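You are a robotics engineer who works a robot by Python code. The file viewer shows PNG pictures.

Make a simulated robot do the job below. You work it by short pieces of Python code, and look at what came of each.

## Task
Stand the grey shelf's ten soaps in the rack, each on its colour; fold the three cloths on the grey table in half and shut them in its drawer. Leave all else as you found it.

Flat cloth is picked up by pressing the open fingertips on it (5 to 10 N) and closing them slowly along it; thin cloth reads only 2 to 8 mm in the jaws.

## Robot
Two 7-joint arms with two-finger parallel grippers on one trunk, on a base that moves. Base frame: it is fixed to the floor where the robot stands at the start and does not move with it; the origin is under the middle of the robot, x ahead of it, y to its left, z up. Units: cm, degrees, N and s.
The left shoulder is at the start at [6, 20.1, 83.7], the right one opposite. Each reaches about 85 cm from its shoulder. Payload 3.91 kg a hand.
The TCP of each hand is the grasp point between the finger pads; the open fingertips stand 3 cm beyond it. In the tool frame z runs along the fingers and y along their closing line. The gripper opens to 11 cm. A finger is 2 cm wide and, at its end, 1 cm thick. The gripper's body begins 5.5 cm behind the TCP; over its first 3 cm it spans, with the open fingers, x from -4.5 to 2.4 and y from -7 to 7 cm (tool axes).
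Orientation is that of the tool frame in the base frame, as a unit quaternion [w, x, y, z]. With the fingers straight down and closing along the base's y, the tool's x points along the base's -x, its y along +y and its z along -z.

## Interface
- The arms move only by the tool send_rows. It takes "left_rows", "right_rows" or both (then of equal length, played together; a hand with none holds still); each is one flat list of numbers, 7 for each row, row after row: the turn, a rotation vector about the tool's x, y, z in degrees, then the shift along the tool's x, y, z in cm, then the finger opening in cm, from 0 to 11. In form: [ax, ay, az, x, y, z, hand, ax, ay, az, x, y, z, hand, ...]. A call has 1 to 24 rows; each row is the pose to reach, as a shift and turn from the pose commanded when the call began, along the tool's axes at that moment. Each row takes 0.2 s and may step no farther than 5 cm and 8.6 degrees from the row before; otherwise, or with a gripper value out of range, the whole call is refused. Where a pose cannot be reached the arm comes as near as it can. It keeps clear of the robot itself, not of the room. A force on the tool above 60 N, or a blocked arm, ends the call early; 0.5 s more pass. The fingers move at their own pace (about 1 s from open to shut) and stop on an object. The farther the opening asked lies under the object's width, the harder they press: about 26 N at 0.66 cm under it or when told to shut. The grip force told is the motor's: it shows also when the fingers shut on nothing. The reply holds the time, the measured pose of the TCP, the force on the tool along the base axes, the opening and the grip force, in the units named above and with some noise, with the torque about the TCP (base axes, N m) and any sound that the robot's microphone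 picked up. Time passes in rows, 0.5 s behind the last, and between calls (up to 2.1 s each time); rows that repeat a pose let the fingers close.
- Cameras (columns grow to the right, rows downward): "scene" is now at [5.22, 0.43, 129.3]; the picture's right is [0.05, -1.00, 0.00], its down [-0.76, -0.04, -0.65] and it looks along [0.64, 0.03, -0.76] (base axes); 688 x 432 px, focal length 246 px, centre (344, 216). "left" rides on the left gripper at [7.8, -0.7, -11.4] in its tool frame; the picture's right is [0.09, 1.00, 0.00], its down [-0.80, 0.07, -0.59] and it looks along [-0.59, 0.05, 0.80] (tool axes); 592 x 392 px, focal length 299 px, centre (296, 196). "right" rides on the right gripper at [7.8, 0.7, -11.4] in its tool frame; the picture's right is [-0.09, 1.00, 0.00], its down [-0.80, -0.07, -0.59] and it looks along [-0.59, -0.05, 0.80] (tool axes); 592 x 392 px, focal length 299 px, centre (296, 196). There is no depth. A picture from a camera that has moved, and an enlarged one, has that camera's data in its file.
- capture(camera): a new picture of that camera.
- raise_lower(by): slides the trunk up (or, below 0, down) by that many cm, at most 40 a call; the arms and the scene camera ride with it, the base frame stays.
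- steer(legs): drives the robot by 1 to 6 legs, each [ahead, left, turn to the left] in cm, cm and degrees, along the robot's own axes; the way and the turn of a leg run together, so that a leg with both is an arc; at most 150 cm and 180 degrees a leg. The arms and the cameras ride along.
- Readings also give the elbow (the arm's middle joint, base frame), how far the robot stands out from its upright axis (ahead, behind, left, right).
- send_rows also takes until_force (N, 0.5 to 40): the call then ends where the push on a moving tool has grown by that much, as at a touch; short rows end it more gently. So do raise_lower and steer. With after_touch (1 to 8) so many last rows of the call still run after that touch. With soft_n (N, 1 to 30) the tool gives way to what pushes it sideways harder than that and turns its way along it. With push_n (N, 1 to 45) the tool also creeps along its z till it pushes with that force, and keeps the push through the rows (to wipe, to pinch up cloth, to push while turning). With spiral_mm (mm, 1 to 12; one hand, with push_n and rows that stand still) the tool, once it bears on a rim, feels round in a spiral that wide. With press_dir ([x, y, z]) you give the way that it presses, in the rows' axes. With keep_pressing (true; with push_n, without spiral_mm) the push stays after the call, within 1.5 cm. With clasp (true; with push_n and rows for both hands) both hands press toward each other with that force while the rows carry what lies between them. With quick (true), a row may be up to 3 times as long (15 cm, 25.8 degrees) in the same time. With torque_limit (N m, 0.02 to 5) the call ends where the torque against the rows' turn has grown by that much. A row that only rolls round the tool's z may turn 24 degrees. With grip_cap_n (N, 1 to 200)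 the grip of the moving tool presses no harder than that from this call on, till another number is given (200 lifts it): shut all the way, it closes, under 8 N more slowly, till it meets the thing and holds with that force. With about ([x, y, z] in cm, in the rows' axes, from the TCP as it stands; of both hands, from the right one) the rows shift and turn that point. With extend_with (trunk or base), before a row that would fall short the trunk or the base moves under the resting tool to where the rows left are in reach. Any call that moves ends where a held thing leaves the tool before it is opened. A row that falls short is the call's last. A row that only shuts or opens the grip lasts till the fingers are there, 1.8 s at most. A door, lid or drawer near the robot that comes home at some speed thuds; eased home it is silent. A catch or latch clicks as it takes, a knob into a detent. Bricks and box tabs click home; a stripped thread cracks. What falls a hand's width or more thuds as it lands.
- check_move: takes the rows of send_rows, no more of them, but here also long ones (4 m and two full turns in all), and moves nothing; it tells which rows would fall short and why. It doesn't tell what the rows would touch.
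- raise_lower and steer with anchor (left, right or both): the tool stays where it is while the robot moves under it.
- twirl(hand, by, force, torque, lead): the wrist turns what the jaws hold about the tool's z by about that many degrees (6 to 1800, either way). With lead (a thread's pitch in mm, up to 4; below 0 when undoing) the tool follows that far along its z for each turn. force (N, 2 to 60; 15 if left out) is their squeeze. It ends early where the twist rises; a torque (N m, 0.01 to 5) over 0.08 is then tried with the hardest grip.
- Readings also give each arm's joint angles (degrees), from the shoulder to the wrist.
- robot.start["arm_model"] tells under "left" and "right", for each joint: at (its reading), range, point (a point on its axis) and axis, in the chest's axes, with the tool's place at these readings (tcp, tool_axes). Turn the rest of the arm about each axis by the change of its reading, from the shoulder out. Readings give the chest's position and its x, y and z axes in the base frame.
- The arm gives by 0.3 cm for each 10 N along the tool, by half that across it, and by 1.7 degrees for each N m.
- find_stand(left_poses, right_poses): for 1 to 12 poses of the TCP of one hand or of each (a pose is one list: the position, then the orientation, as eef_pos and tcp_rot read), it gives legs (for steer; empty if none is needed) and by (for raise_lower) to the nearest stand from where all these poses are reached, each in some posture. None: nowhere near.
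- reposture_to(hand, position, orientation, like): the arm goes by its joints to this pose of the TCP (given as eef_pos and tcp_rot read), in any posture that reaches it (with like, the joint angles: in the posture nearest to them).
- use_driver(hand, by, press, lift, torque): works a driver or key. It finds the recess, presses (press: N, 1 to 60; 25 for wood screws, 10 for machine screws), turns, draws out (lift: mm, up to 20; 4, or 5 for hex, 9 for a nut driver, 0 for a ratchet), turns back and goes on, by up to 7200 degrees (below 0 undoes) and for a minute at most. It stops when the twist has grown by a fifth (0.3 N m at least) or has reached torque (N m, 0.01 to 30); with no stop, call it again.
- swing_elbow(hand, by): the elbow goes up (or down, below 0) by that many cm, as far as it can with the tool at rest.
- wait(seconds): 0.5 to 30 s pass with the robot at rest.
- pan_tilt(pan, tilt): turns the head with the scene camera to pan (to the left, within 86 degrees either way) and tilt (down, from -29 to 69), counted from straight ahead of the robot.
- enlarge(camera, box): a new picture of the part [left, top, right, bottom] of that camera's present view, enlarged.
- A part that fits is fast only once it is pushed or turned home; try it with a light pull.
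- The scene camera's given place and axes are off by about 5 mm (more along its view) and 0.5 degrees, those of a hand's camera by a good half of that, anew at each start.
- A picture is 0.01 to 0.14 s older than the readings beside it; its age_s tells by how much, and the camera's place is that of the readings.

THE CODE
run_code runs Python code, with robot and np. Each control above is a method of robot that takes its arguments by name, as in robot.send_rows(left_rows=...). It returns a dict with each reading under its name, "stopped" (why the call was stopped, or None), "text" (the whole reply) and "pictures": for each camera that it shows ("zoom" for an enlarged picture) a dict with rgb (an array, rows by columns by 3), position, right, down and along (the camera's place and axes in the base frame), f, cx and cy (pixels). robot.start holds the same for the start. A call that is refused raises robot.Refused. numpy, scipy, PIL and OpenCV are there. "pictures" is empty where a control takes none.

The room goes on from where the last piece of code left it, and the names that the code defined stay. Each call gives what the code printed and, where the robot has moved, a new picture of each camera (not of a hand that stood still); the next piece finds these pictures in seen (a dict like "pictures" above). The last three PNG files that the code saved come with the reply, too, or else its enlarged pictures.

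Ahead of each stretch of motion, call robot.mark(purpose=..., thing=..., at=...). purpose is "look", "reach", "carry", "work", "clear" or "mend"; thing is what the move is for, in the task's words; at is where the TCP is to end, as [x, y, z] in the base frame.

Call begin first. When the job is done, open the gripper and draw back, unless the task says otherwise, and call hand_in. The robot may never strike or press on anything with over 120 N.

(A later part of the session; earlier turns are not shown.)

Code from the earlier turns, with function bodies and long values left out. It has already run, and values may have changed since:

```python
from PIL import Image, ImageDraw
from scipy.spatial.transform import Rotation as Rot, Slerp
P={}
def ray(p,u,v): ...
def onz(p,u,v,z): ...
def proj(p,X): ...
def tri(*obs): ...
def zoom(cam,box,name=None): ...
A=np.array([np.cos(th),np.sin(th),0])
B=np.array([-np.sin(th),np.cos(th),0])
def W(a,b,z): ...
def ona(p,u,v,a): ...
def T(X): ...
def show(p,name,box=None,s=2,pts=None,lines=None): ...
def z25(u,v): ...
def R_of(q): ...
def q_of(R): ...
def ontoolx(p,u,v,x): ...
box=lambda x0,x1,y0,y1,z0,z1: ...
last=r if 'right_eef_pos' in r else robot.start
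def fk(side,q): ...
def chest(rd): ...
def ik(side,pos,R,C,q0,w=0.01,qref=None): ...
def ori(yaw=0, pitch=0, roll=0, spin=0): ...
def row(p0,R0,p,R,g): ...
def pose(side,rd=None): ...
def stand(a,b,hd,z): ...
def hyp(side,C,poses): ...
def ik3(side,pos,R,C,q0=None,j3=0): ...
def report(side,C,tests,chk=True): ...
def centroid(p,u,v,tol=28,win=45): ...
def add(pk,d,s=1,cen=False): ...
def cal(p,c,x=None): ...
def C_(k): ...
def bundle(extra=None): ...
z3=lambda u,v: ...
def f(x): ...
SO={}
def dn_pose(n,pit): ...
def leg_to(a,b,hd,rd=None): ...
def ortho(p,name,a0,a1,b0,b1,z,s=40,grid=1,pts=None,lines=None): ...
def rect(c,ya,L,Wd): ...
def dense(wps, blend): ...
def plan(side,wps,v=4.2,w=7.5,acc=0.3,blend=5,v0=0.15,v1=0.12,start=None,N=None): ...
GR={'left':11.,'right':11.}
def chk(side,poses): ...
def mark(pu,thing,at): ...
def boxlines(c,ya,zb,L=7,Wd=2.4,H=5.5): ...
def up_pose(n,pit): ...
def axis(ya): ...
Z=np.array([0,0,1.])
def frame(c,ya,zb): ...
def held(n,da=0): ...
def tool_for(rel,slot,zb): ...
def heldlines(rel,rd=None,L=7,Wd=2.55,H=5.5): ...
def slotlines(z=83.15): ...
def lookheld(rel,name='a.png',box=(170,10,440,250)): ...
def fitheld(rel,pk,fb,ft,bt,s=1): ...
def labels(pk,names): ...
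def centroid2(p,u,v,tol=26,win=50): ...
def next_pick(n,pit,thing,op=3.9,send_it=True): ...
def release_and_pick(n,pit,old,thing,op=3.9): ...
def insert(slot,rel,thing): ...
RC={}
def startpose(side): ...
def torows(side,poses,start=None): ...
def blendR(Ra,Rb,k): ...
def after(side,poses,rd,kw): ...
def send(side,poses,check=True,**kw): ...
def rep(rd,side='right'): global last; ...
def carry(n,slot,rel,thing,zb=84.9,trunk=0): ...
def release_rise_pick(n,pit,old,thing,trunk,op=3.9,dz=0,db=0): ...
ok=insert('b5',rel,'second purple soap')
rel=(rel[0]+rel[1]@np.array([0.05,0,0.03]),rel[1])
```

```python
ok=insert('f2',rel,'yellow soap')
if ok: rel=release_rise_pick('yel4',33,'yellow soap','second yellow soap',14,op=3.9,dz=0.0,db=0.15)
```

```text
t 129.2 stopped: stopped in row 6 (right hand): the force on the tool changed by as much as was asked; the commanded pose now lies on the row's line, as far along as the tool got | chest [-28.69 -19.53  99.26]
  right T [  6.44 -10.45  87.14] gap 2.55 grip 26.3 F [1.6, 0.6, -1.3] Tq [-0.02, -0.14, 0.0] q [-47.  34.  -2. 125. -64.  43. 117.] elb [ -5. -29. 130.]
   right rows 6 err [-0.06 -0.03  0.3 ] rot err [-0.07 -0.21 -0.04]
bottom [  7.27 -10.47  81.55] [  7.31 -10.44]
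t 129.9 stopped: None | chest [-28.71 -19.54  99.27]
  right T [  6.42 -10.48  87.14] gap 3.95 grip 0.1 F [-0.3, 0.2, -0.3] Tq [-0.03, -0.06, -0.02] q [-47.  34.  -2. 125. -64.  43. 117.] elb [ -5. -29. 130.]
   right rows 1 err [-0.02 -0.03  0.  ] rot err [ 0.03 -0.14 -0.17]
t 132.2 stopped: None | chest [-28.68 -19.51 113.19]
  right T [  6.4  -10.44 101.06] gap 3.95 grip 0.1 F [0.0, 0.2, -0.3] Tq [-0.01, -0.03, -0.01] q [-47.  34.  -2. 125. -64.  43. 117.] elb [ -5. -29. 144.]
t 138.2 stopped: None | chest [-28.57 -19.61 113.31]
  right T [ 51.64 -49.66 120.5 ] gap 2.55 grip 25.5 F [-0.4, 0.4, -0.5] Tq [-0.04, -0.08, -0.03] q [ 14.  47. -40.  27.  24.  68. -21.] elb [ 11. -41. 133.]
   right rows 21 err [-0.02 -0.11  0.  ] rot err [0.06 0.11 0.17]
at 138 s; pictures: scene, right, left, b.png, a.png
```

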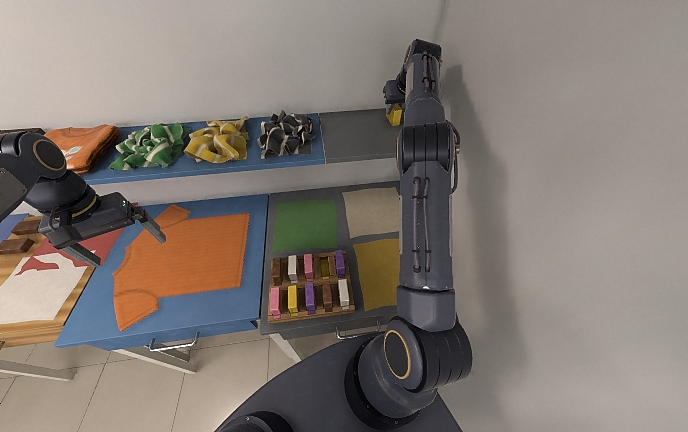

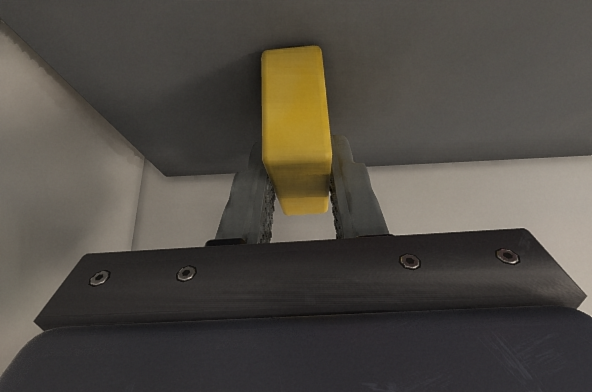

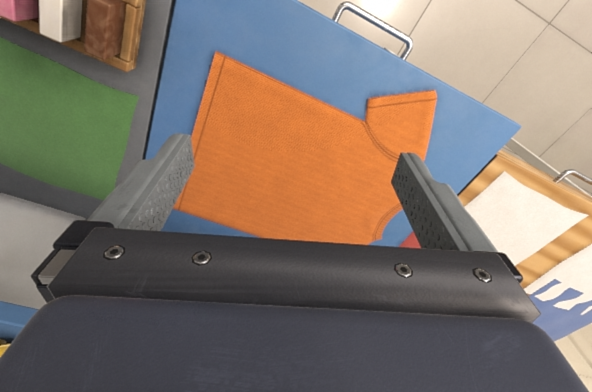

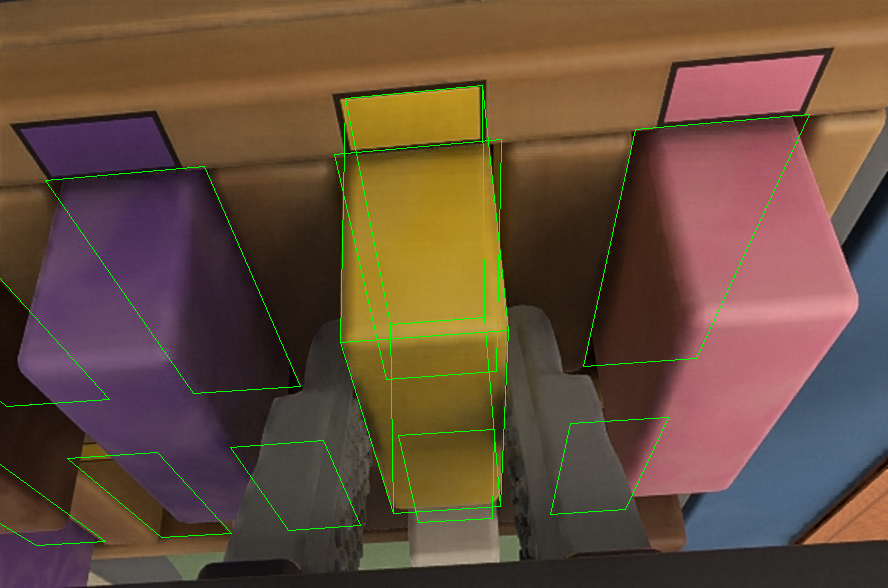

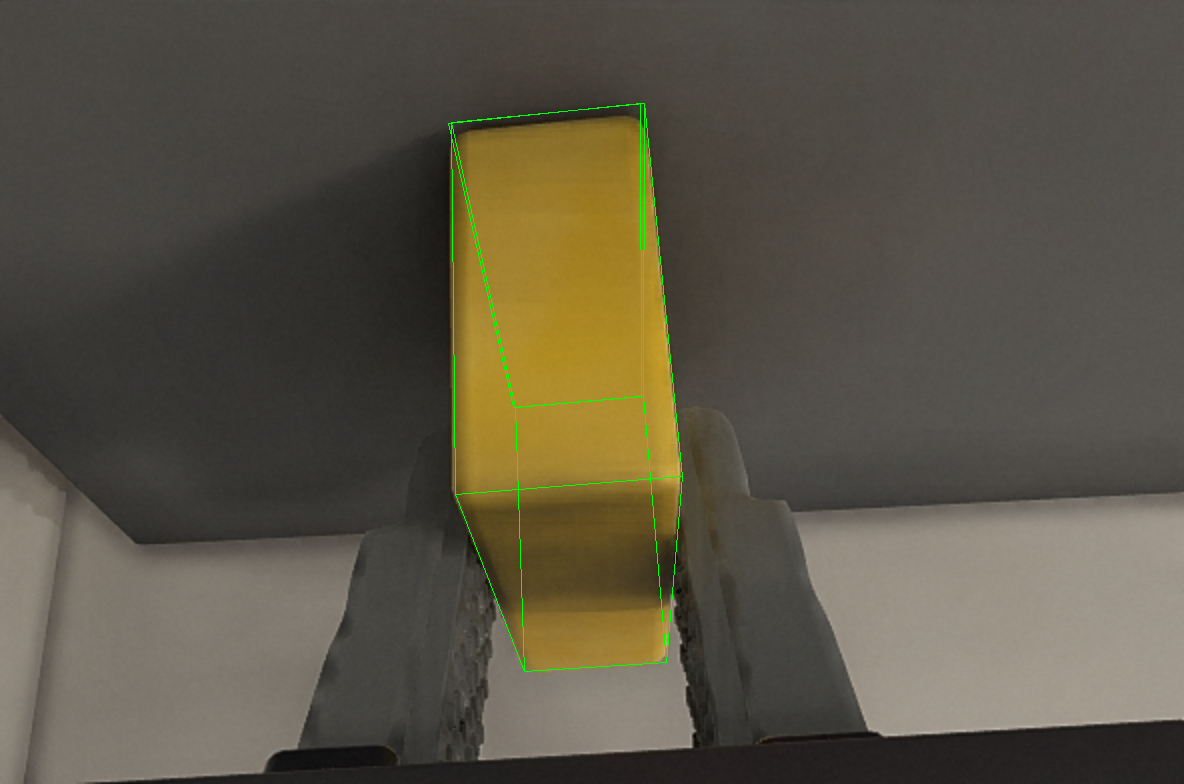

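```python
rel=(rel[0]+rel[1]@np.array([0.06,0,0.02]),rel[1])
carry('yel4','b4',rel,'second yellow soap',trunk=20)
```

```text
t 142.4 stopped: None | chest [-28.67 -19.56 113.26]
  right T [ 16.94 -21.02 110.36] gap 2.55 grip 26.1 F [-0.3, 0.3, -1.7] Tq [-0.02, -0.09, -0.03] q [-41.  12. -18. 124. -60.  42.  84.] elb [ -9. -42. 146.]
   right rows 16 err [0.05 0.   0.08] rot err [-0.03  0.13  0.  ]
t 145.4 stopped: None | chest [-28.71 -19.58  93.28]
  right T [ 16.92 -21.01  90.39] gap 2.55 grip 26.1 F [-0.3, 0.3, -1.4] Tq [-0.03, -0.07, -0.03] q [-44.  12. -22. 124. -59.  41.  83.] elb [ -9. -41. 126.]
{}
at 145 s; pictures: scene, right, left, a.png
```

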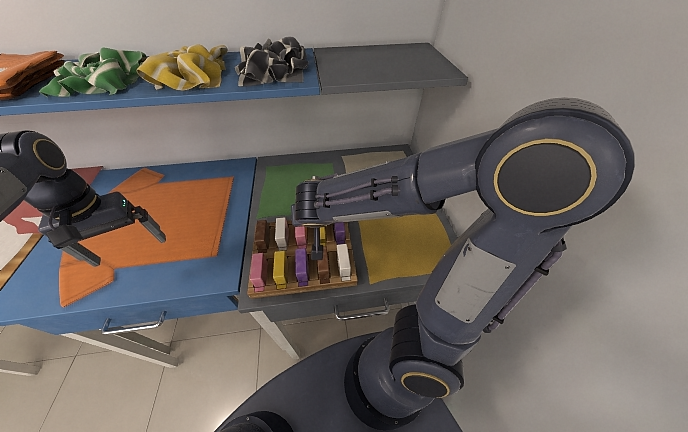

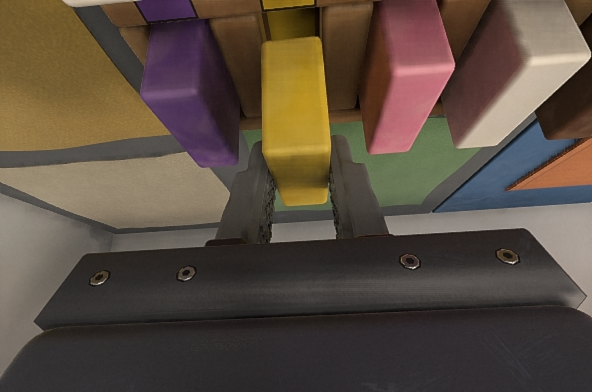

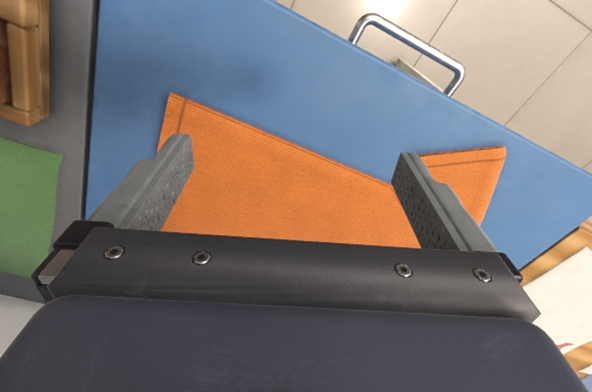

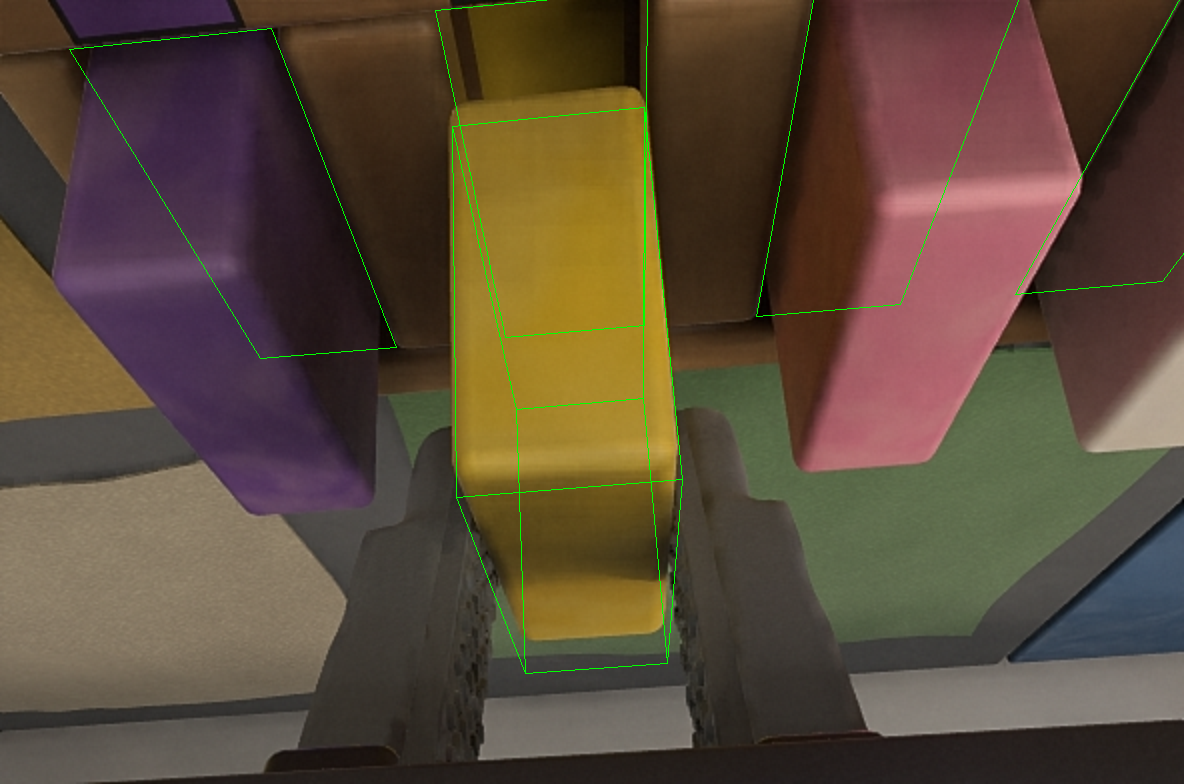

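```python
ra=fitheld(rel,'rz',123,488,666,2); rb=fitheld(rel,'rz',94,462,637,2)
rel=(rel[0]+rb[0]-ra[0],rb[1]@ra[1].T@rel[1])
ok=insert('b4',rel,'second yellow soap'); print(ok)
```

```text
slip along, up, pitch [-0.14  0.08  0.2 ] [ 0.   -0.    0.    0.01]
slip along, up, pitch [-0.17 -0.36  1.97] [ 0.  -0.   0.   0.1]
t 147.6 stopped: stopped in row 6 (right hand): the force on the tool changed by as much as was asked; the commanded pose now lies on the row's line, as far along as the tool got | chest [-28.71 -19.58  93.27]
  right T [ 16.9  -20.99  87.32] gap 2.55 grip 26.0 F [-0.2, 0.3, -1.2] Tq [0.0, -0.1, 0.0] q [-44.  16. -24. 128. -70.  35.  95.] elb [ -8. -39. 126.]
   right rows 6 err [0.03 0.03 0.28] rot err [-0.22 -0.04  0.01]
bottom [ 17.82 -20.98  81.53] [ 17.79 -21.03]
True
at 148 s; pictures: scene, right, b.png
```

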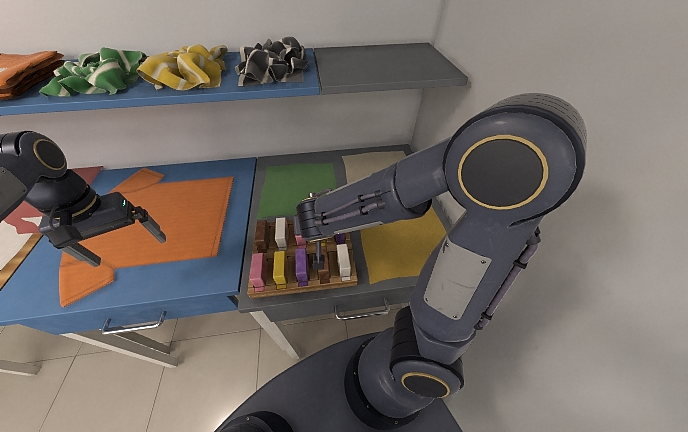

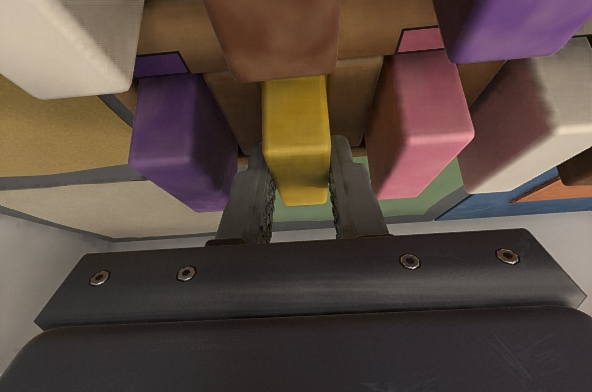

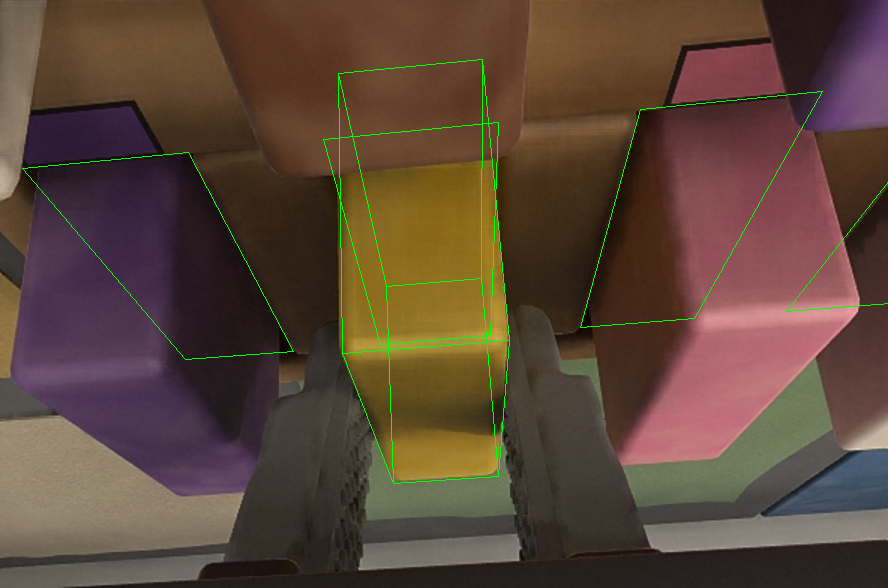

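```python
ZT=80.15
def tip(a,b,h=0,pit=0,yaw=0,z0=ZT):
    # pose whose fingertip middle is over (a,b) and whose lowest corner is h over z0
    R=ori(yaw,pit); t=np.radians(pit)
    p=W(a,b,z0+h+abs(np.sin(t))*0.9)-3*R[:,2]
    return p,R
def hyp2(C,Ls,Rs):
    cp,cR=chest(last); kw={}
    for side,poses in (('left',Ls),('right',Rs)):
        p0,R0=pose(side); rows=[]
        for p,R in poses: rows+=row(p0,R0,cp+cR@C[1].T@(p-C[0]),cR@C[1].T@R,4)
        kw[side+'_rows']=[float(x) for x in rows]
    return robot.check_move(**kw)['text']
def rep2(C,seq):
    for n,(l,r_) in seq.items():
        s=n+': '
        for side,(p,R) in (('left',l),('right',r_)):
            q,e,pts=ik3(side,p,R,C)
            s+=f"{side[0]} {q.round()} e{e:.1f} elb{T(pts[3]).round()} | "
        print(s)
seq=dict(
 y_pinch=(tip(26,-35.5,0,0),tip(26,-54,0,0)),
 y_apex=(tip(15,-37,10,22),tip(15,-52.5,10,22)),
 y_rel=(tip(4,-37,1,45),tip(4,-52.5,1,45)),
 e_pinch=(tip(31,-35.2,0,45),tip(31,-53.7,0,45)),
 e_drag=(tip(18,-36.7,1,45),tip(18,-52.2,1,45)),
 e_apex=(tip(29,-36.7,10,30),tip(29,-52.2,10,30)),
 e_rel=(tip(39.5,-36.7,1,20),tip(39.5,-52.2,1,20)))
for C in (stand(-32,-20,-15,93.3),stand(-30,-20,-20,93.3)):
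    rep2(C,seq); print()
```

```text
y_pinch: l [-22.  63.  -0.  51. -19.  75.  44.] e0.0 elb[  4. -15. 112.] | r [ -6.  60.   0.  46. -20.  78.  -5.] e0.0 elb[ -4. -52. 110.] | 
y_apex: l [-42.  40.  -0.  84. -38.  62.  73.] e0.0 elb[ -7. -11. 123.] | r [ -8.  20.  -0.  95. -22.  47.   1.] e0.0 elb[-23. -53. 124.] | 
y_rel: l [-61.  47.   0. 112. -73.  57. 130.] e0.0 elb[-13. -17. 122.] | r [ 10.   9.  -0. 139. -17. -12. -16.] e0.0 elb[-30. -54. 124.] | 
e_pinch: l [-28.  55.  -0.  83. -82.  44. 100.] e0.0 elb[  1. -14. 116.] | r [ -1.  45.  -0.  85. -35.   8.  11.] e0.0 elb[-11. -55. 116.] | 
e_drag: l [-42.  49.  -0. 100. -82.  50. 116.] e0.0 elb[ -5. -15. 120.] | r [ -3.  27.  -4. 115.  21.  -5. -45.] e0.0 elb[-19. -54. 122.] | 
e_apex: l [-31.  50.  -0.  66. -45.  60.  63.] e0.0 elb[ -1. -13. 118.] | r [ -9.  39.   0.  70. -21.  45.  -0.] e0.0 elb[-13. -52. 119.] | 
e_rel: l [-20.  77.  -0.  22. -31.  73.  39.] e0.0 elb[  7. -18. 104.] | r [ -8.  80.   0.   8. -17.  75.  -9.] e0.0 elb[  1. -48. 101.] | 

y_pinch: l [-19.  55.  -0.  63. -20.  69.  48.] e0.0 elb[  6. -14. 115.] | r [-10.  61.   0.  46. -20.  77.  -5.] e0.0 elb[ -4. -52. 111.] | 
y_apex: l [-40.  35.  -0.  91. -39.  62.  78.] e0.0 elb[ -5. -10. 124.] | r [-12.  22.   0.  96. -22.  46.   1.] e0.0 elb[-23. -53. 124.] | 
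y_rel: l [-62.  45.  -0. 116. -71.  59. 134.] e0.0 elb[-11. -18. 123.] | r [  6.  10.  -0. 139. -17. -12. -16.] e0.0 elb[-30. -54. 124.] | 
e_pinch: l [-25.  50.  -0.  91. -86.  45. 107.] e0.0 elb[  3. -14. 117.] | r [ -6.  46.  -0.  86. -35.   8.  11.] e0.0 elb[-11. -55. 116.] | 
e_drag: l [-41.  46.  -0. 106. -83.  53. 122.] e0.0 elb[ -3. -16. 121.] | r [ -7.  29.  -4. 115.  19.  -5. -43.] e0.0 elb[-19. -54. 122.] | 
e_apex: l [-29.  43.  -0.  75. -47.  58.  69.] e0.0 elb[  1. -12. 120.] | r [-13.  40.   0.  71. -20.  45.  -0.] e0.0 elb[-13. -52. 119.] | 
e_rel: l [-17.  65.  -0.  44. -34.  64.  47.] e0.0 elb[  9. -16. 110.] | r [-12.  80.   0.  11. -17.  74.  -8.] e0.0 elb[  1. -48. 102.] |
at 148 s; pictures: none, as the robot has not moved
```

```python
def rep2(C,seq,j3=(0,-15)):
    for n,(l,r_) in seq.items():
        s=n+': '
        for side,(p,R),j in (('left',l,j3[0]),('right',r_,j3[1])):
            q,e,pts=ik3(side,p,R,C,j3=j)
            s+=f"{side[0]} {q.round()} e{e:.1f} elb{T(pts[3]).round()} | "
        print(s)
seq=dict(
 y_pinch=(tip(26,-35.5,0,5),tip(26,-54,0,5)),
 y_apex=(tip(15,-37,10,20),tip(15,-52.5,10,20)),
 y_rel=(tip(4,-37,1,38,-8),tip(4,-52.5,1,38,-8)),
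 e_pinch=(tip(31,-35.2,0,38),tip(31,-53.7,0,38)),
 e_drag=(tip(18,-36.7,1,35,-8),tip(18,-52.2,1,35,-8)),
 e_apex=(tip(29,-36.7,10,30,-8),tip(29,-52.2,10,30,-8)),
 e_rel=(tip(39.5,-36.7,1,30,-8),tip(39.5,-52.2,1,30,-8)))
C=stand(-29.5,-17,-15,85)
rep2(C,seq,(0,0)); print(); rep2(C,seq,(0,-20))
print(hyp2(C,[v[0] for v in seq.values()],[v[1] for v in seq.values()]))
```

```text
y_pinch: l [-30.  58.  -0.  49. -21.  80.  49.] e0.0 elb[  3. -12. 107.] | r [ -5.  47.   0.  52. -19.  78.  -7.] e0.0 elb[ -7. -50. 107.] | 
y_apex: l [-47.  40.  -0.  70. -32.  78.  68.] e0.0 elb[ -6.  -9. 115.] | r [ -7.  14.  -0.  86. -18.  63.  -5.] e0.0 elb[-24. -50. 116.] | 
y_rel: l [-64.  36.  -0. 104. -55.  58. 103.] e0.0 elb[-12.  -9. 117.] | r [  4.  -8.  -0. 131. -26.  20.   4.] e0.0 elb[-37. -47. 117.] | 
e_pinch: l [-34.  51.  -0.  73. -57.  54.  77.] e0.0 elb[  1. -11. 110.] | r [ -2.  36.   0.  79. -17.  30.  -8.] e0.0 elb[-12. -52. 111.] | 
e_drag: l [-45.  40.  -0.  91. -55.  52.  82.] e0.0 elb[ -5.  -9. 115.] | r [ -4.  16.  -0. 106. -33.  27.  16.] e0.0 elb[-23. -51. 116.] | 
e_apex: l [-37.  47.  -0.  57. -39.  68.  50.] e0.0 elb[ -1. -10. 112.] | r [-10.  32.  -0.  66. -23.  56.   6.] e0.0 elb[-14. -49. 113.] | 
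e_rel: l [-27.  64.  -0.  39. -37.  63.  41.] e0.0 elb[  5. -13. 104.] | r [ -8.  56.   0.  42. -22.  56.   4.] e0.0 elb[ -3. -48. 104.] | 

y_pinch: l [-30.  58.  -0.  49. -21.  80.  49.] e0.0 elb[  3. -12. 107.] | r [-13.  48. -20.  52.  -4.  77. -14.] e0.0 elb[ -6. -46. 108.] | 
y_apex: l [-47.  40.  -0.  70. -32.  78.  68.] e0.0 elb[ -6.  -9. 115.] | r [-23.  15. -20.  86. -12.  62. -10.] e0.0 elb[-24. -48. 117.] | 
y_rel: l [-64.  36.  -0. 104. -55.  58. 103.] e0.0 elb[-12.  -9. 117.] | r [-18.  -9. -20. 131. -35.  22.  12.] e0.0 elb[-37. -49. 116.] | 
e_pinch: l [-34.  51.  -0.  73. -57.  54.  77.] e0.0 elb[  1. -11. 110.] | r [-14.  37. -19.  79.   6.  29. -24.] e0.0 elb[-11. -48. 112.] | 
e_drag: l [-45.  40.  -0.  91. -55.  52.  82.] e0.0 elb[ -5.  -9. 115.] | r [-20.  17. -20. 106. -21.  25.   6.] e0.0 elb[-22. -48. 117.] | 
e_apex: l [-37.  47.  -0.  57. -39.  68.  50.] e0.0 elb[ -1. -10. 112.] | r [-22.  33. -20.  66.  -9.  55.  -1.] e0.0 elb[-13. -46. 114.] | 
e_rel: l [-27.  64.  -0.  39. -37.  63.  41.] e0.0 elb[  5. -13. 104.] | r [-15.  57. -20.  42.  -2.  55.  -4.] e0.0 elb[ -3. -45. 105.] | 
every row is in reach
at 148 s; pictures: scene
```

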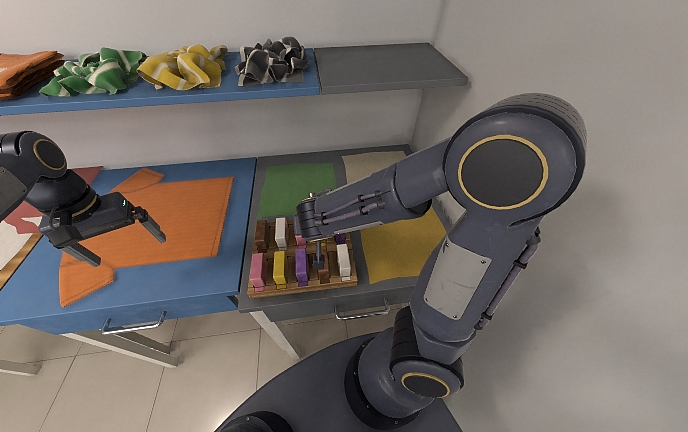

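```python
def plan2(Lw,Rw,**kw):
    n=max(len(plan('left',Lw,**kw)),len(plan('right',Rw,**kw)))
    return plan('left',Lw,N=n,**kw),plan('right',Rw,N=n,**kw)
def chk2(L,R_): return robot.check_move(left_rows=torows('left',L),right_rows=torows('right',R_))['text']
def send2(L,R_,check=True,**kw):
    assert len(L)==len(R_)<=24,(len(L),len(R_))
    if check:
        t=chk2(L,R_)
        if 'every row is in reach' not in t: raise RuntimeError(t)
    rd=robot.send_rows(left_rows=torows('left',L),right_rows=torows('right',R_),**kw)
    rep(rd,'both'); after('left',L,rd,kw); after('right',R_,rd,kw); return rd
def moved(C1,p,R):
    # the pose to take now, so that it is (p,R) once the robot stands at C1
    cp,cR=chest(last); h=np.arctan2(cR[1,0],cR[0,0]); Rz=Rot.from_euler('z',h).as_matrix()
    M=Rz@C1[1].T; return cp+M@(p-C1[0]),M@R
C1=stand(-31,-17,-15,85)
p,R=pose('right'); R=RC.get('right',R)
mark('clear','second yellow soap',p); send('right',[(p,R,3.9)],check=False)
pl,Rl=moved(C1,W(15,-34.5,92),ori(0,5)); pr_,Rr_=moved(C1,W(15,-52,92),ori(0,5))
print(T(pl),T(pr_))
p,R=startpose('right')
L,R_=plan2([(pl,Rl,4.0)],[(p+7*Z,R,3.9),(pr_,Rr_,4.0)],blend=3)
print(len(L),chk2(L,R_))
for l,r_ in zip(L,R_): print(T(l[0]),T(r_[0]))
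```

```text
t 148.3 stopped: None | chest [-28.71 -19.58  93.28]
  right T [ 16.86 -21.03  87.25] gap 3.95 grip 0.0 F [-0.4, 0.5, -0.8] Tq [-0.04, -0.11, -0.05] q [-44.  17. -24. 128. -70.  35.  96.] elb [ -8. -39. 126.]
   right rows 1 err [-0.04 -0.04 -0.07] rot err [-0.06 -0.02 -0.02]
[ 19.11  -7.91 100.28] [ 29.03 -22.32 100.28]
11 every row is in reach
[10.35 17.64 97.93] [ 16.86 -21.03  88.38]
[10.94 15.9  98.09] [ 16.86 -21.03  90.59]
[11.82 13.34 98.33] [ 17.49 -21.1   93.77]
[12.93 10.1  98.63] [ 18.74 -21.23  95.1 ]
[14.06  6.8  98.93] [ 20.51 -21.42  96.06]
[15.19  3.51 99.23] [ 22.36 -21.61  96.98]
[16.32  0.21 99.53] [ 24.2  -21.81  97.89]
[17.42 -2.98 99.83] [ 26.04 -22.01  98.8 ]
[ 18.26  -5.45 100.05] [ 27.55 -22.17  99.55]
[ 18.83  -7.09 100.2 ] [ 28.55 -22.27 100.04]
[ 19.11  -7.91 100.28] [ 29.03 -22.32 100.28]
at 148 s; pictures: scene, right
```

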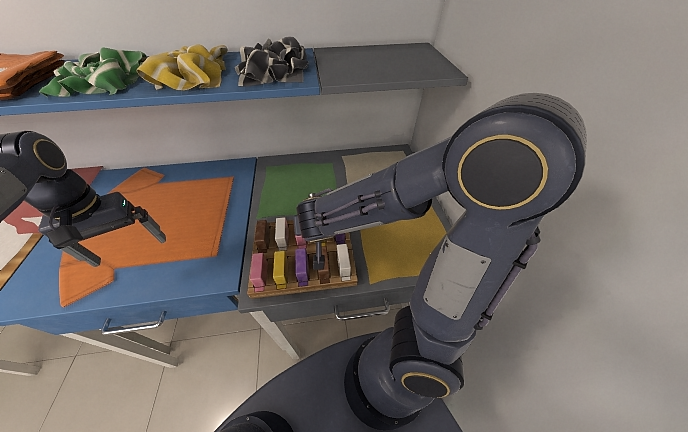

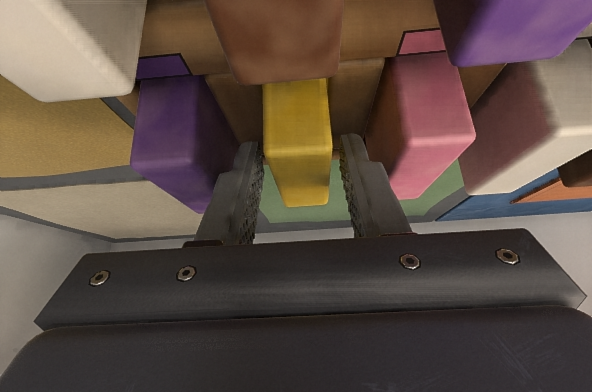

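```python
pl,Rl=moved(C1,W(10.5,-35.5,92),ori(0,5)); pr_,Rr_=moved(C1,W(10.5,-52.5,92),ori(0,5))
print(T(pl),T(pr_))
L,R_=plan2([(pl,Rl,4.0)],[(p+7*Z,R,3.9),(pr_,Rr_,4.0)],blend=3)
mark('clear','second yellow soap',pr_); send2(L,R_)
zoom('scene',[235,195,375,310],'s4rack'); show(P['s4rack'],'a.png',s=1)
mark('reach','yellow cloth',W(10.5,-52.5,100.3))
lg=leg_to(-31,-17,-15); print(lg)
rep(robot.steer(legs=[lg]),'both'); RC.clear()
print(last['stands out'])
```

```text
[ 15.97 -11.28 100.28] [ 25.61 -25.29 100.28]
t 152.0 stopped: None | chest [-28.66 -19.65  93.28]
  left T [ 15.87 -11.36 100.34] gap 3.9 grip 0.0 F [-0.1, -0.3, 0.5] Tq [0.04, -0.01, 0.02] q [-43.  40.   2.  68. -20.  84.  62.] elb [-13.   2. 123.]
  right T [ 25.66 -25.26 100.33] gap 3.95 grip 0.1 F [0.1, 0.2, -0.2] Tq [-0.03, 0.01, -0.01] q [-21.  20. -18.  80. -13.  78.  -9.] elb [ -4. -40. 125.]
   left rows 11 err [-0.09 -0.07  0.06] rot err [-0.03  0.02  0.12]
   right rows 11 err [0.06 0.03 0.05] rot err [-0.01  0.02  0.38]
[-2.27, 2.78, -34.54]
t 154.0 stopped: None | chest [-31.04 -17.09  93.28]
  left T [ 10.35 -35.52 100.36] gap 3.9 grip 0.1 F [0.0, -0.2, 0.3] Tq [0.03, 0.01, 0.01] q [-43.  40.   2.  68. -20.  84.  62.] elb [ -6.  -8. 123.]
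  right T [ 10.45 -52.51 100.31] gap 3.95 grip 0.1 F [0.4, 0.3, -0.1] Tq [-0.04, 0.04, 0.0] q [-21.  20. -18.  80. -13.  78.  -9.] elb [-22. -48. 125.]
[54.0, 29.0, 30.0, 33.0]
at 154 s; pictures: scene, right, left, a.png
```

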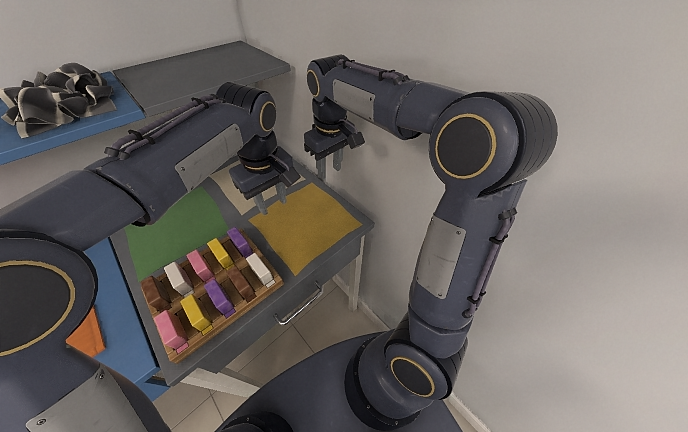

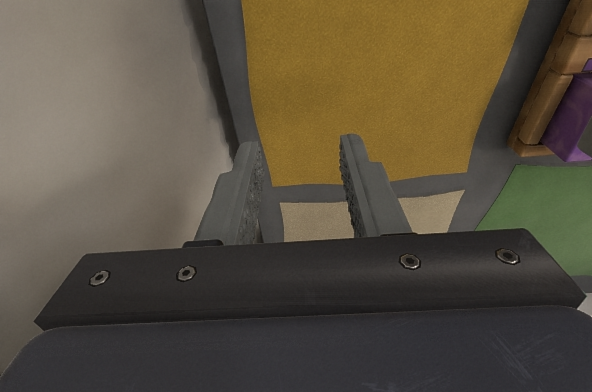

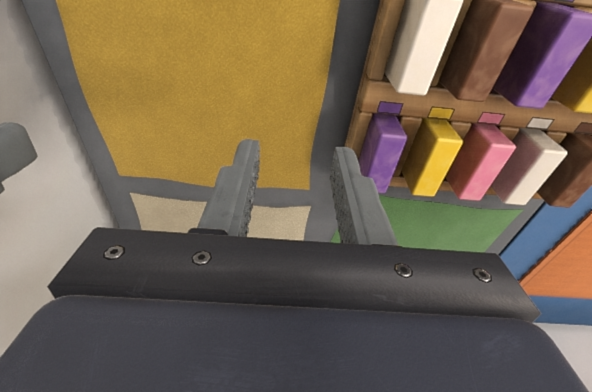

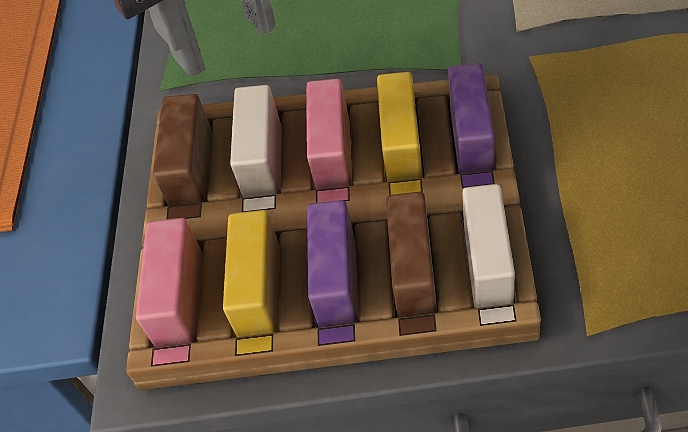

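```python
mark('reach','yellow cloth',W(10.5,-52.5,92))
rep(robot.raise_lower(by=-8.3),'both')
ortho(C_('s2tab'),'a.png',-2,62,-64,2,80.15,s=17,grid=2)
P['l5']=robot.capture(camera='left')['pictures']['left']; P['r5b']=robot.capture(camera='right')['pictures']['right']
ortho(C_('l5'),'b.png',8,36,-62,-26,80.15,s=25,grid=2)
ortho(C_('r5b'),'c.png',8,36,-62,-26,80.15,s=25,grid=2)
```

```text
t 155.6 stopped: None | chest [-31.07 -17.08  84.99]
  left T [ 10.33 -35.51  92.17] gap 3.9 grip 0.2 F [0.2, -0.1, 0.3] Tq [0.01, 0.03, 0.01] q [-43.  40.   2.  68. -20.  84.  62.] elb [ -6.  -8. 114.]
  right T [ 10.49 -52.44  92.11] gap 3.95 grip 0.1 F [0.0, 0.4, -0.4] Tq [-0.05, -0.02, -0.01] q [-21.  20. -18.  80. -13.  78.  -8.] elb [-22. -48. 116.]
at 156 s; pictures: scene, right, left, a.png, b.png, c.png
```

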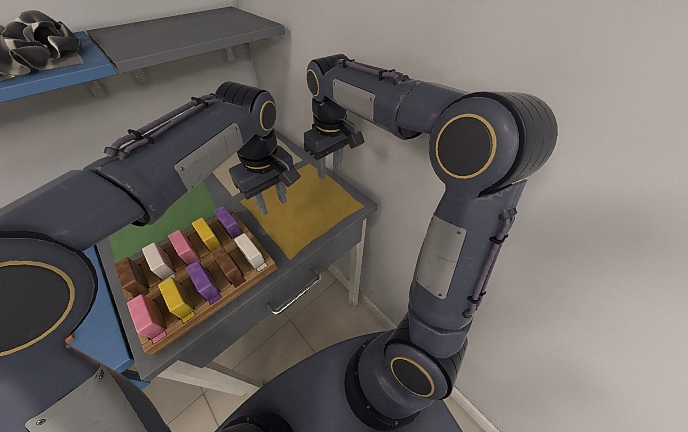

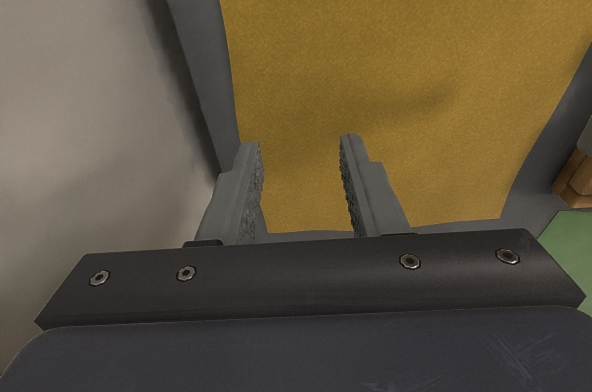

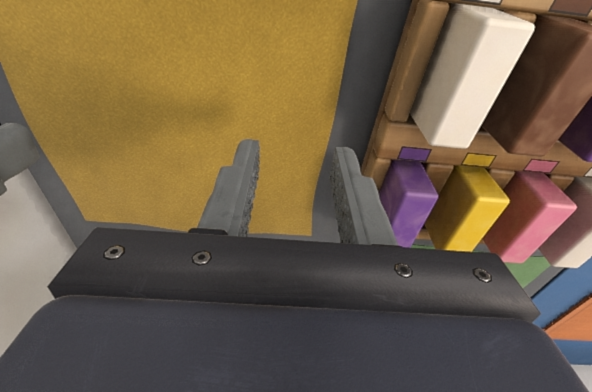

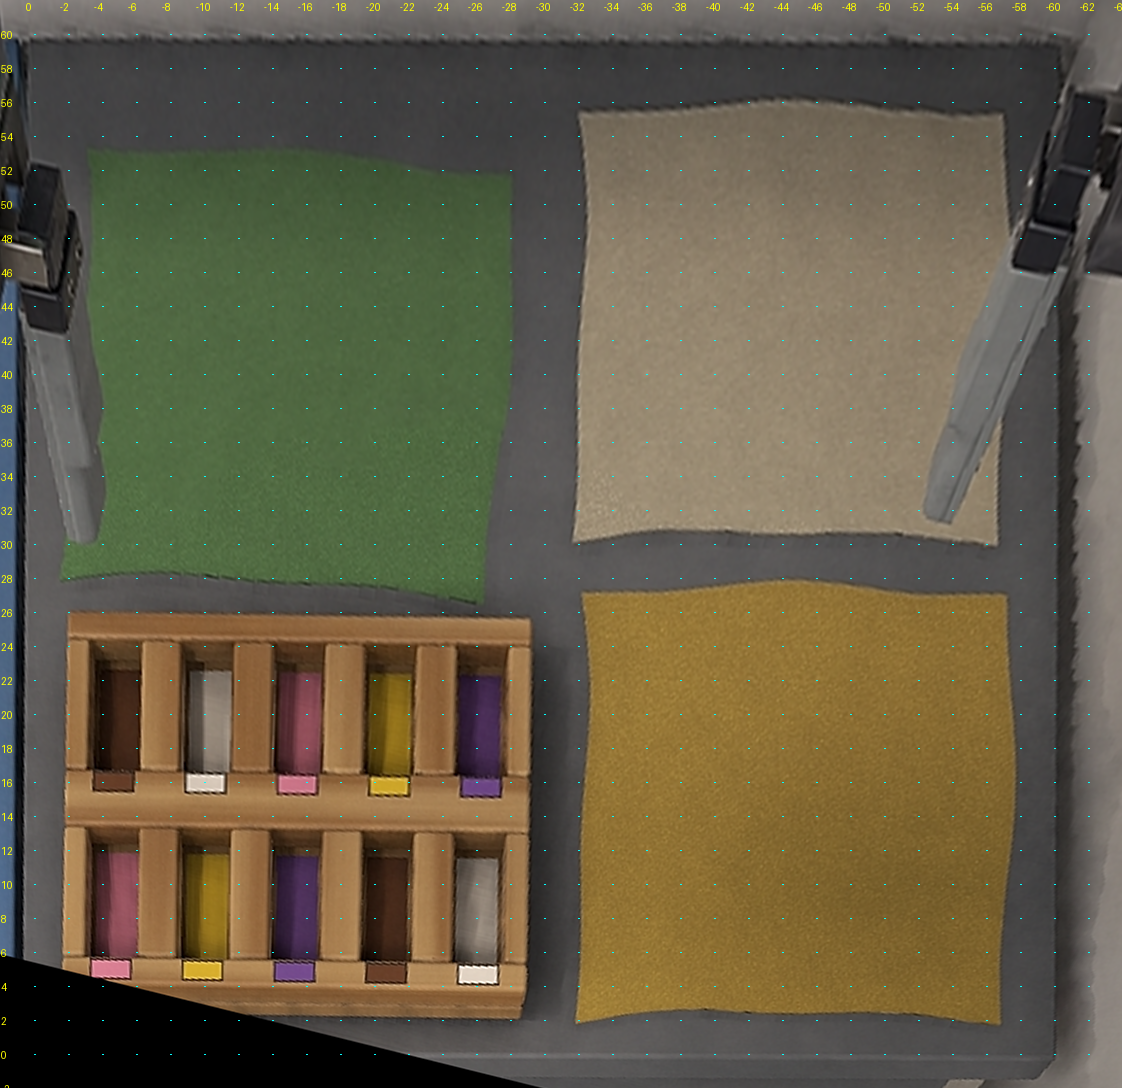

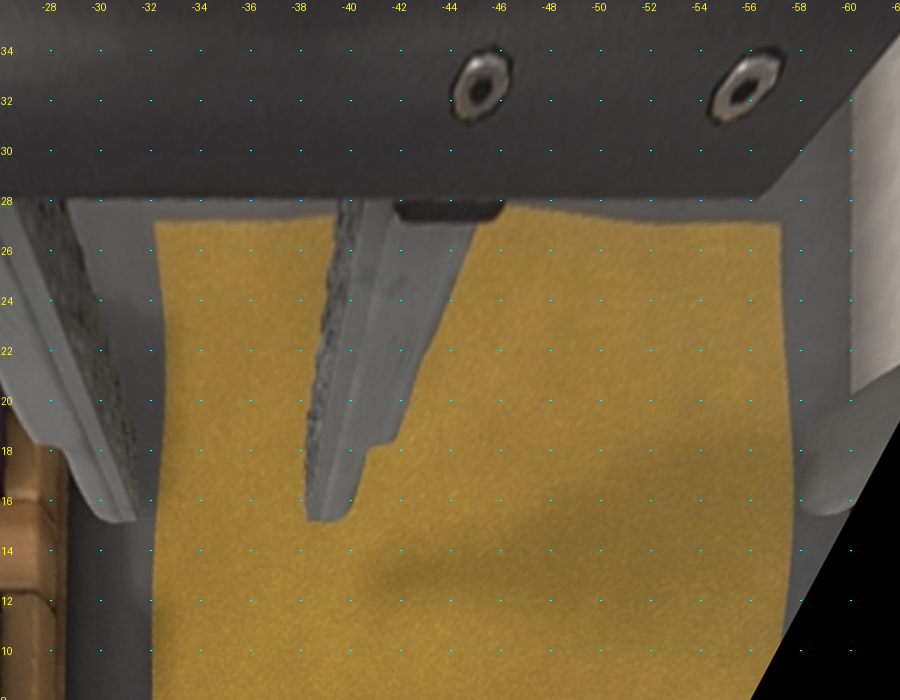

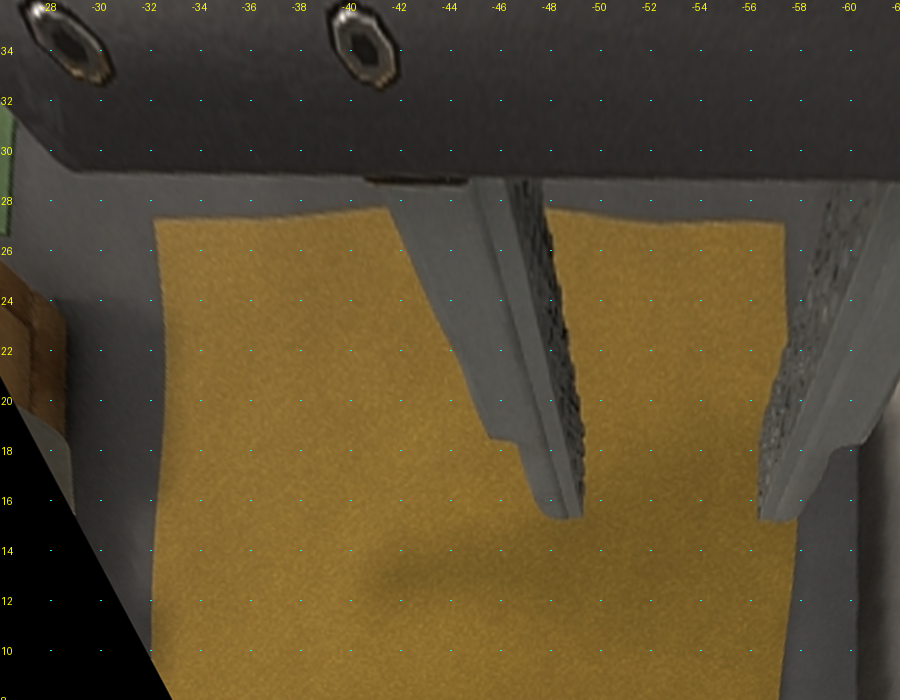

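```python
gl=tip(26.0,-35.8,0.35,3); gr=tip(26.0,-53.8,0.35,3)
L,R_=plan2([(gl[0]+3*Z-1*A,gl[1],4.0),(*gl,4.0)],[(gr[0]+3*Z-1*A,gr[1],4.0),(*gr,4.0)],blend=3,v=3.8,v1=.08)
mark('reach','yellow cloth',gr[0]); send2(L,R_)
```

```text
t 158.3 stopped: None | chest [-30.98 -17.09  84.99]
  left T [ 25.81 -35.84  83.44] gap 3.9 grip 0.0 F [-0.3, 0.0, 0.5] Tq [0.0, -0.04, 0.01] q [-29.  61.   0.  41. -20.  86.  46.] elb [  3. -13. 105.]
  right T [ 25.8  -53.81  83.49] gap 3.95 grip 0.0 F [-0.2, 0.0, -0.1] Tq [-0.02, -0.03, 0.01] q [-11.  52. -15.  44.  -8.  83. -13.] elb [ -6. -47. 106.]
   left rows 8 err [-0.03 -0.04 -0.1 ] rot err [-0.18 -0.01 -0.33]
   right rows 8 err [-0.04 -0.01 -0.05] rot err [-0.05 -0.11  0.01]
at 158 s; pictures: scene, right, left
```

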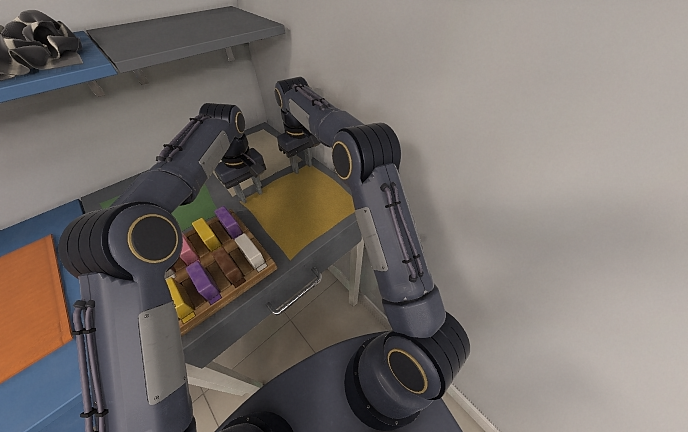

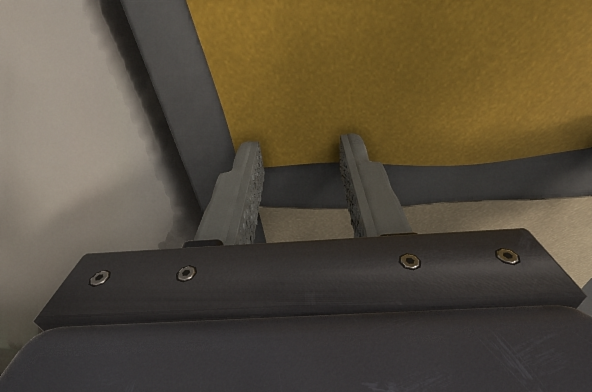

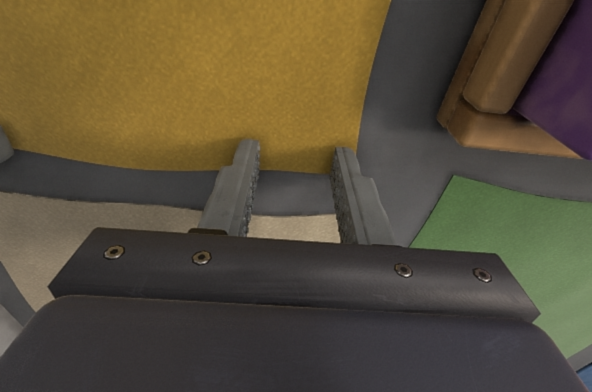

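```python
def pinch2(thing,op=4.0,inward=1.6,n=7,force=7,pre=4,**kw):
    rows={}
    for side,sg in (('left',-1),('right',1)):
        p,R=startpose(side); y=R[:,1].copy(); y[2]=0; y*=np.sign(y@B)/np.linalg.norm(y)
        ps=[(p,R,GR[side])]*pre
        for k in range(1,n+1): ps.append((p+sg*y*inward*k/n,R,op*(1-k/n)))
        ps+=[ps[-1]]*2; rows[side]=ps
    mark('work',thing,rows['right'][-1][0])
    return send2(rows['left'],rows['right'],check=False,push_n=force,**kw)
r=pinch2('yellow cloth')
def hands(box=(150,40,450,250)):
    ims=[zoom(c,list(box))['rgb'] for c in ('right','left')]
    Image.fromarray(np.hstack(ims)).save('h.png')
hands()
```

```text
t 161.2 stopped: None | chest [-31.05 -17.07  85.  ]
  left T [ 25.9  -37.25  83.21] gap 0.3 grip 4.1 F [0.3, 2.8, 7.1] Tq [0.04, 0.06, 0.0] q [-30.  64.   0.  37. -20.  87.  46.] elb [  3. -15. 104.]
  right T [ 25.79 -52.47  83.19] gap 0.25 grip 26.1 F [1.7, -4.5, 7.5] Tq [-0.17, 0.02, 0.05] q [-13.  52. -15.  46.  -8.  82. -11.] elb [ -6. -46. 107.]
   left rows 13 err [ 0.08  0.19 -0.23] rot err [ 0.06 -0.11  0.09]
   right rows 13 err [-0.01 -0.26 -0.3 ] rot err [ 0.34 -0.13  0.22]
at 161 s; pictures: scene, right, left, h.png
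```

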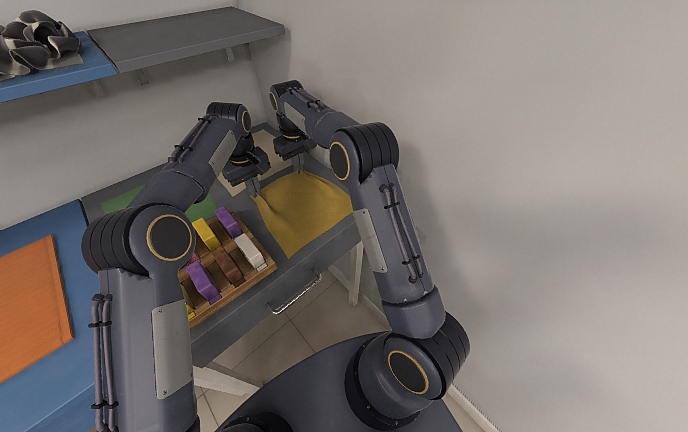

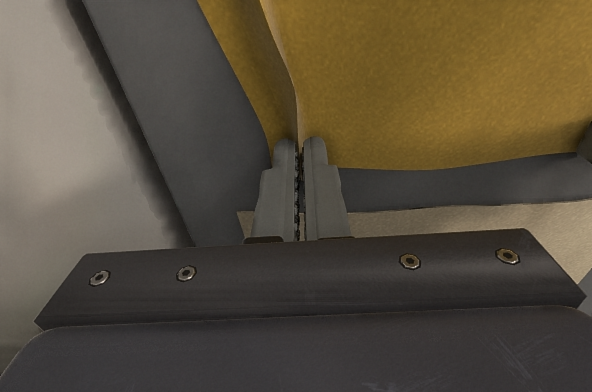

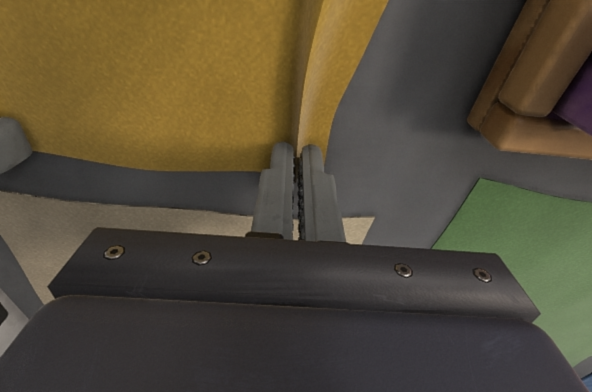

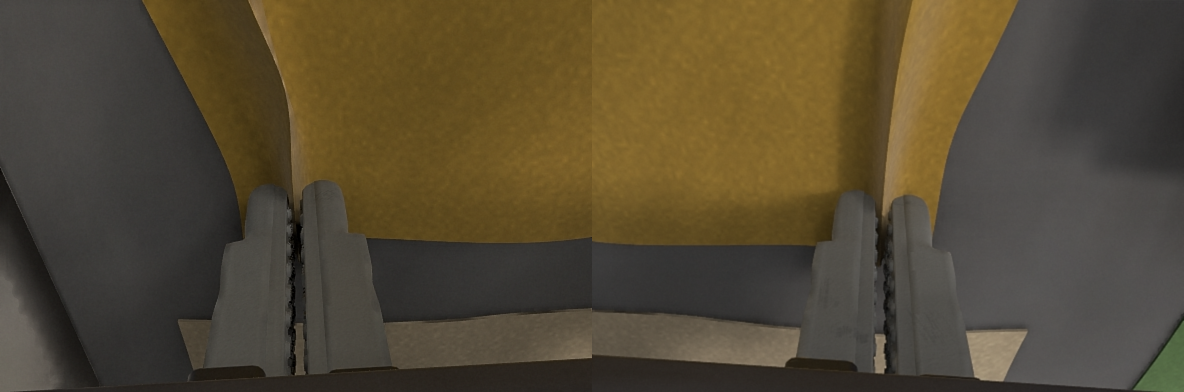

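```python
z=zoom('scene',[225,150,375,265],'sz'); show(P['sz'],'a.png',s=2)
c=robot.capture(camera='left'); print(c['text'])
```

```text
taken
at 161 s; pictures: a.png
```

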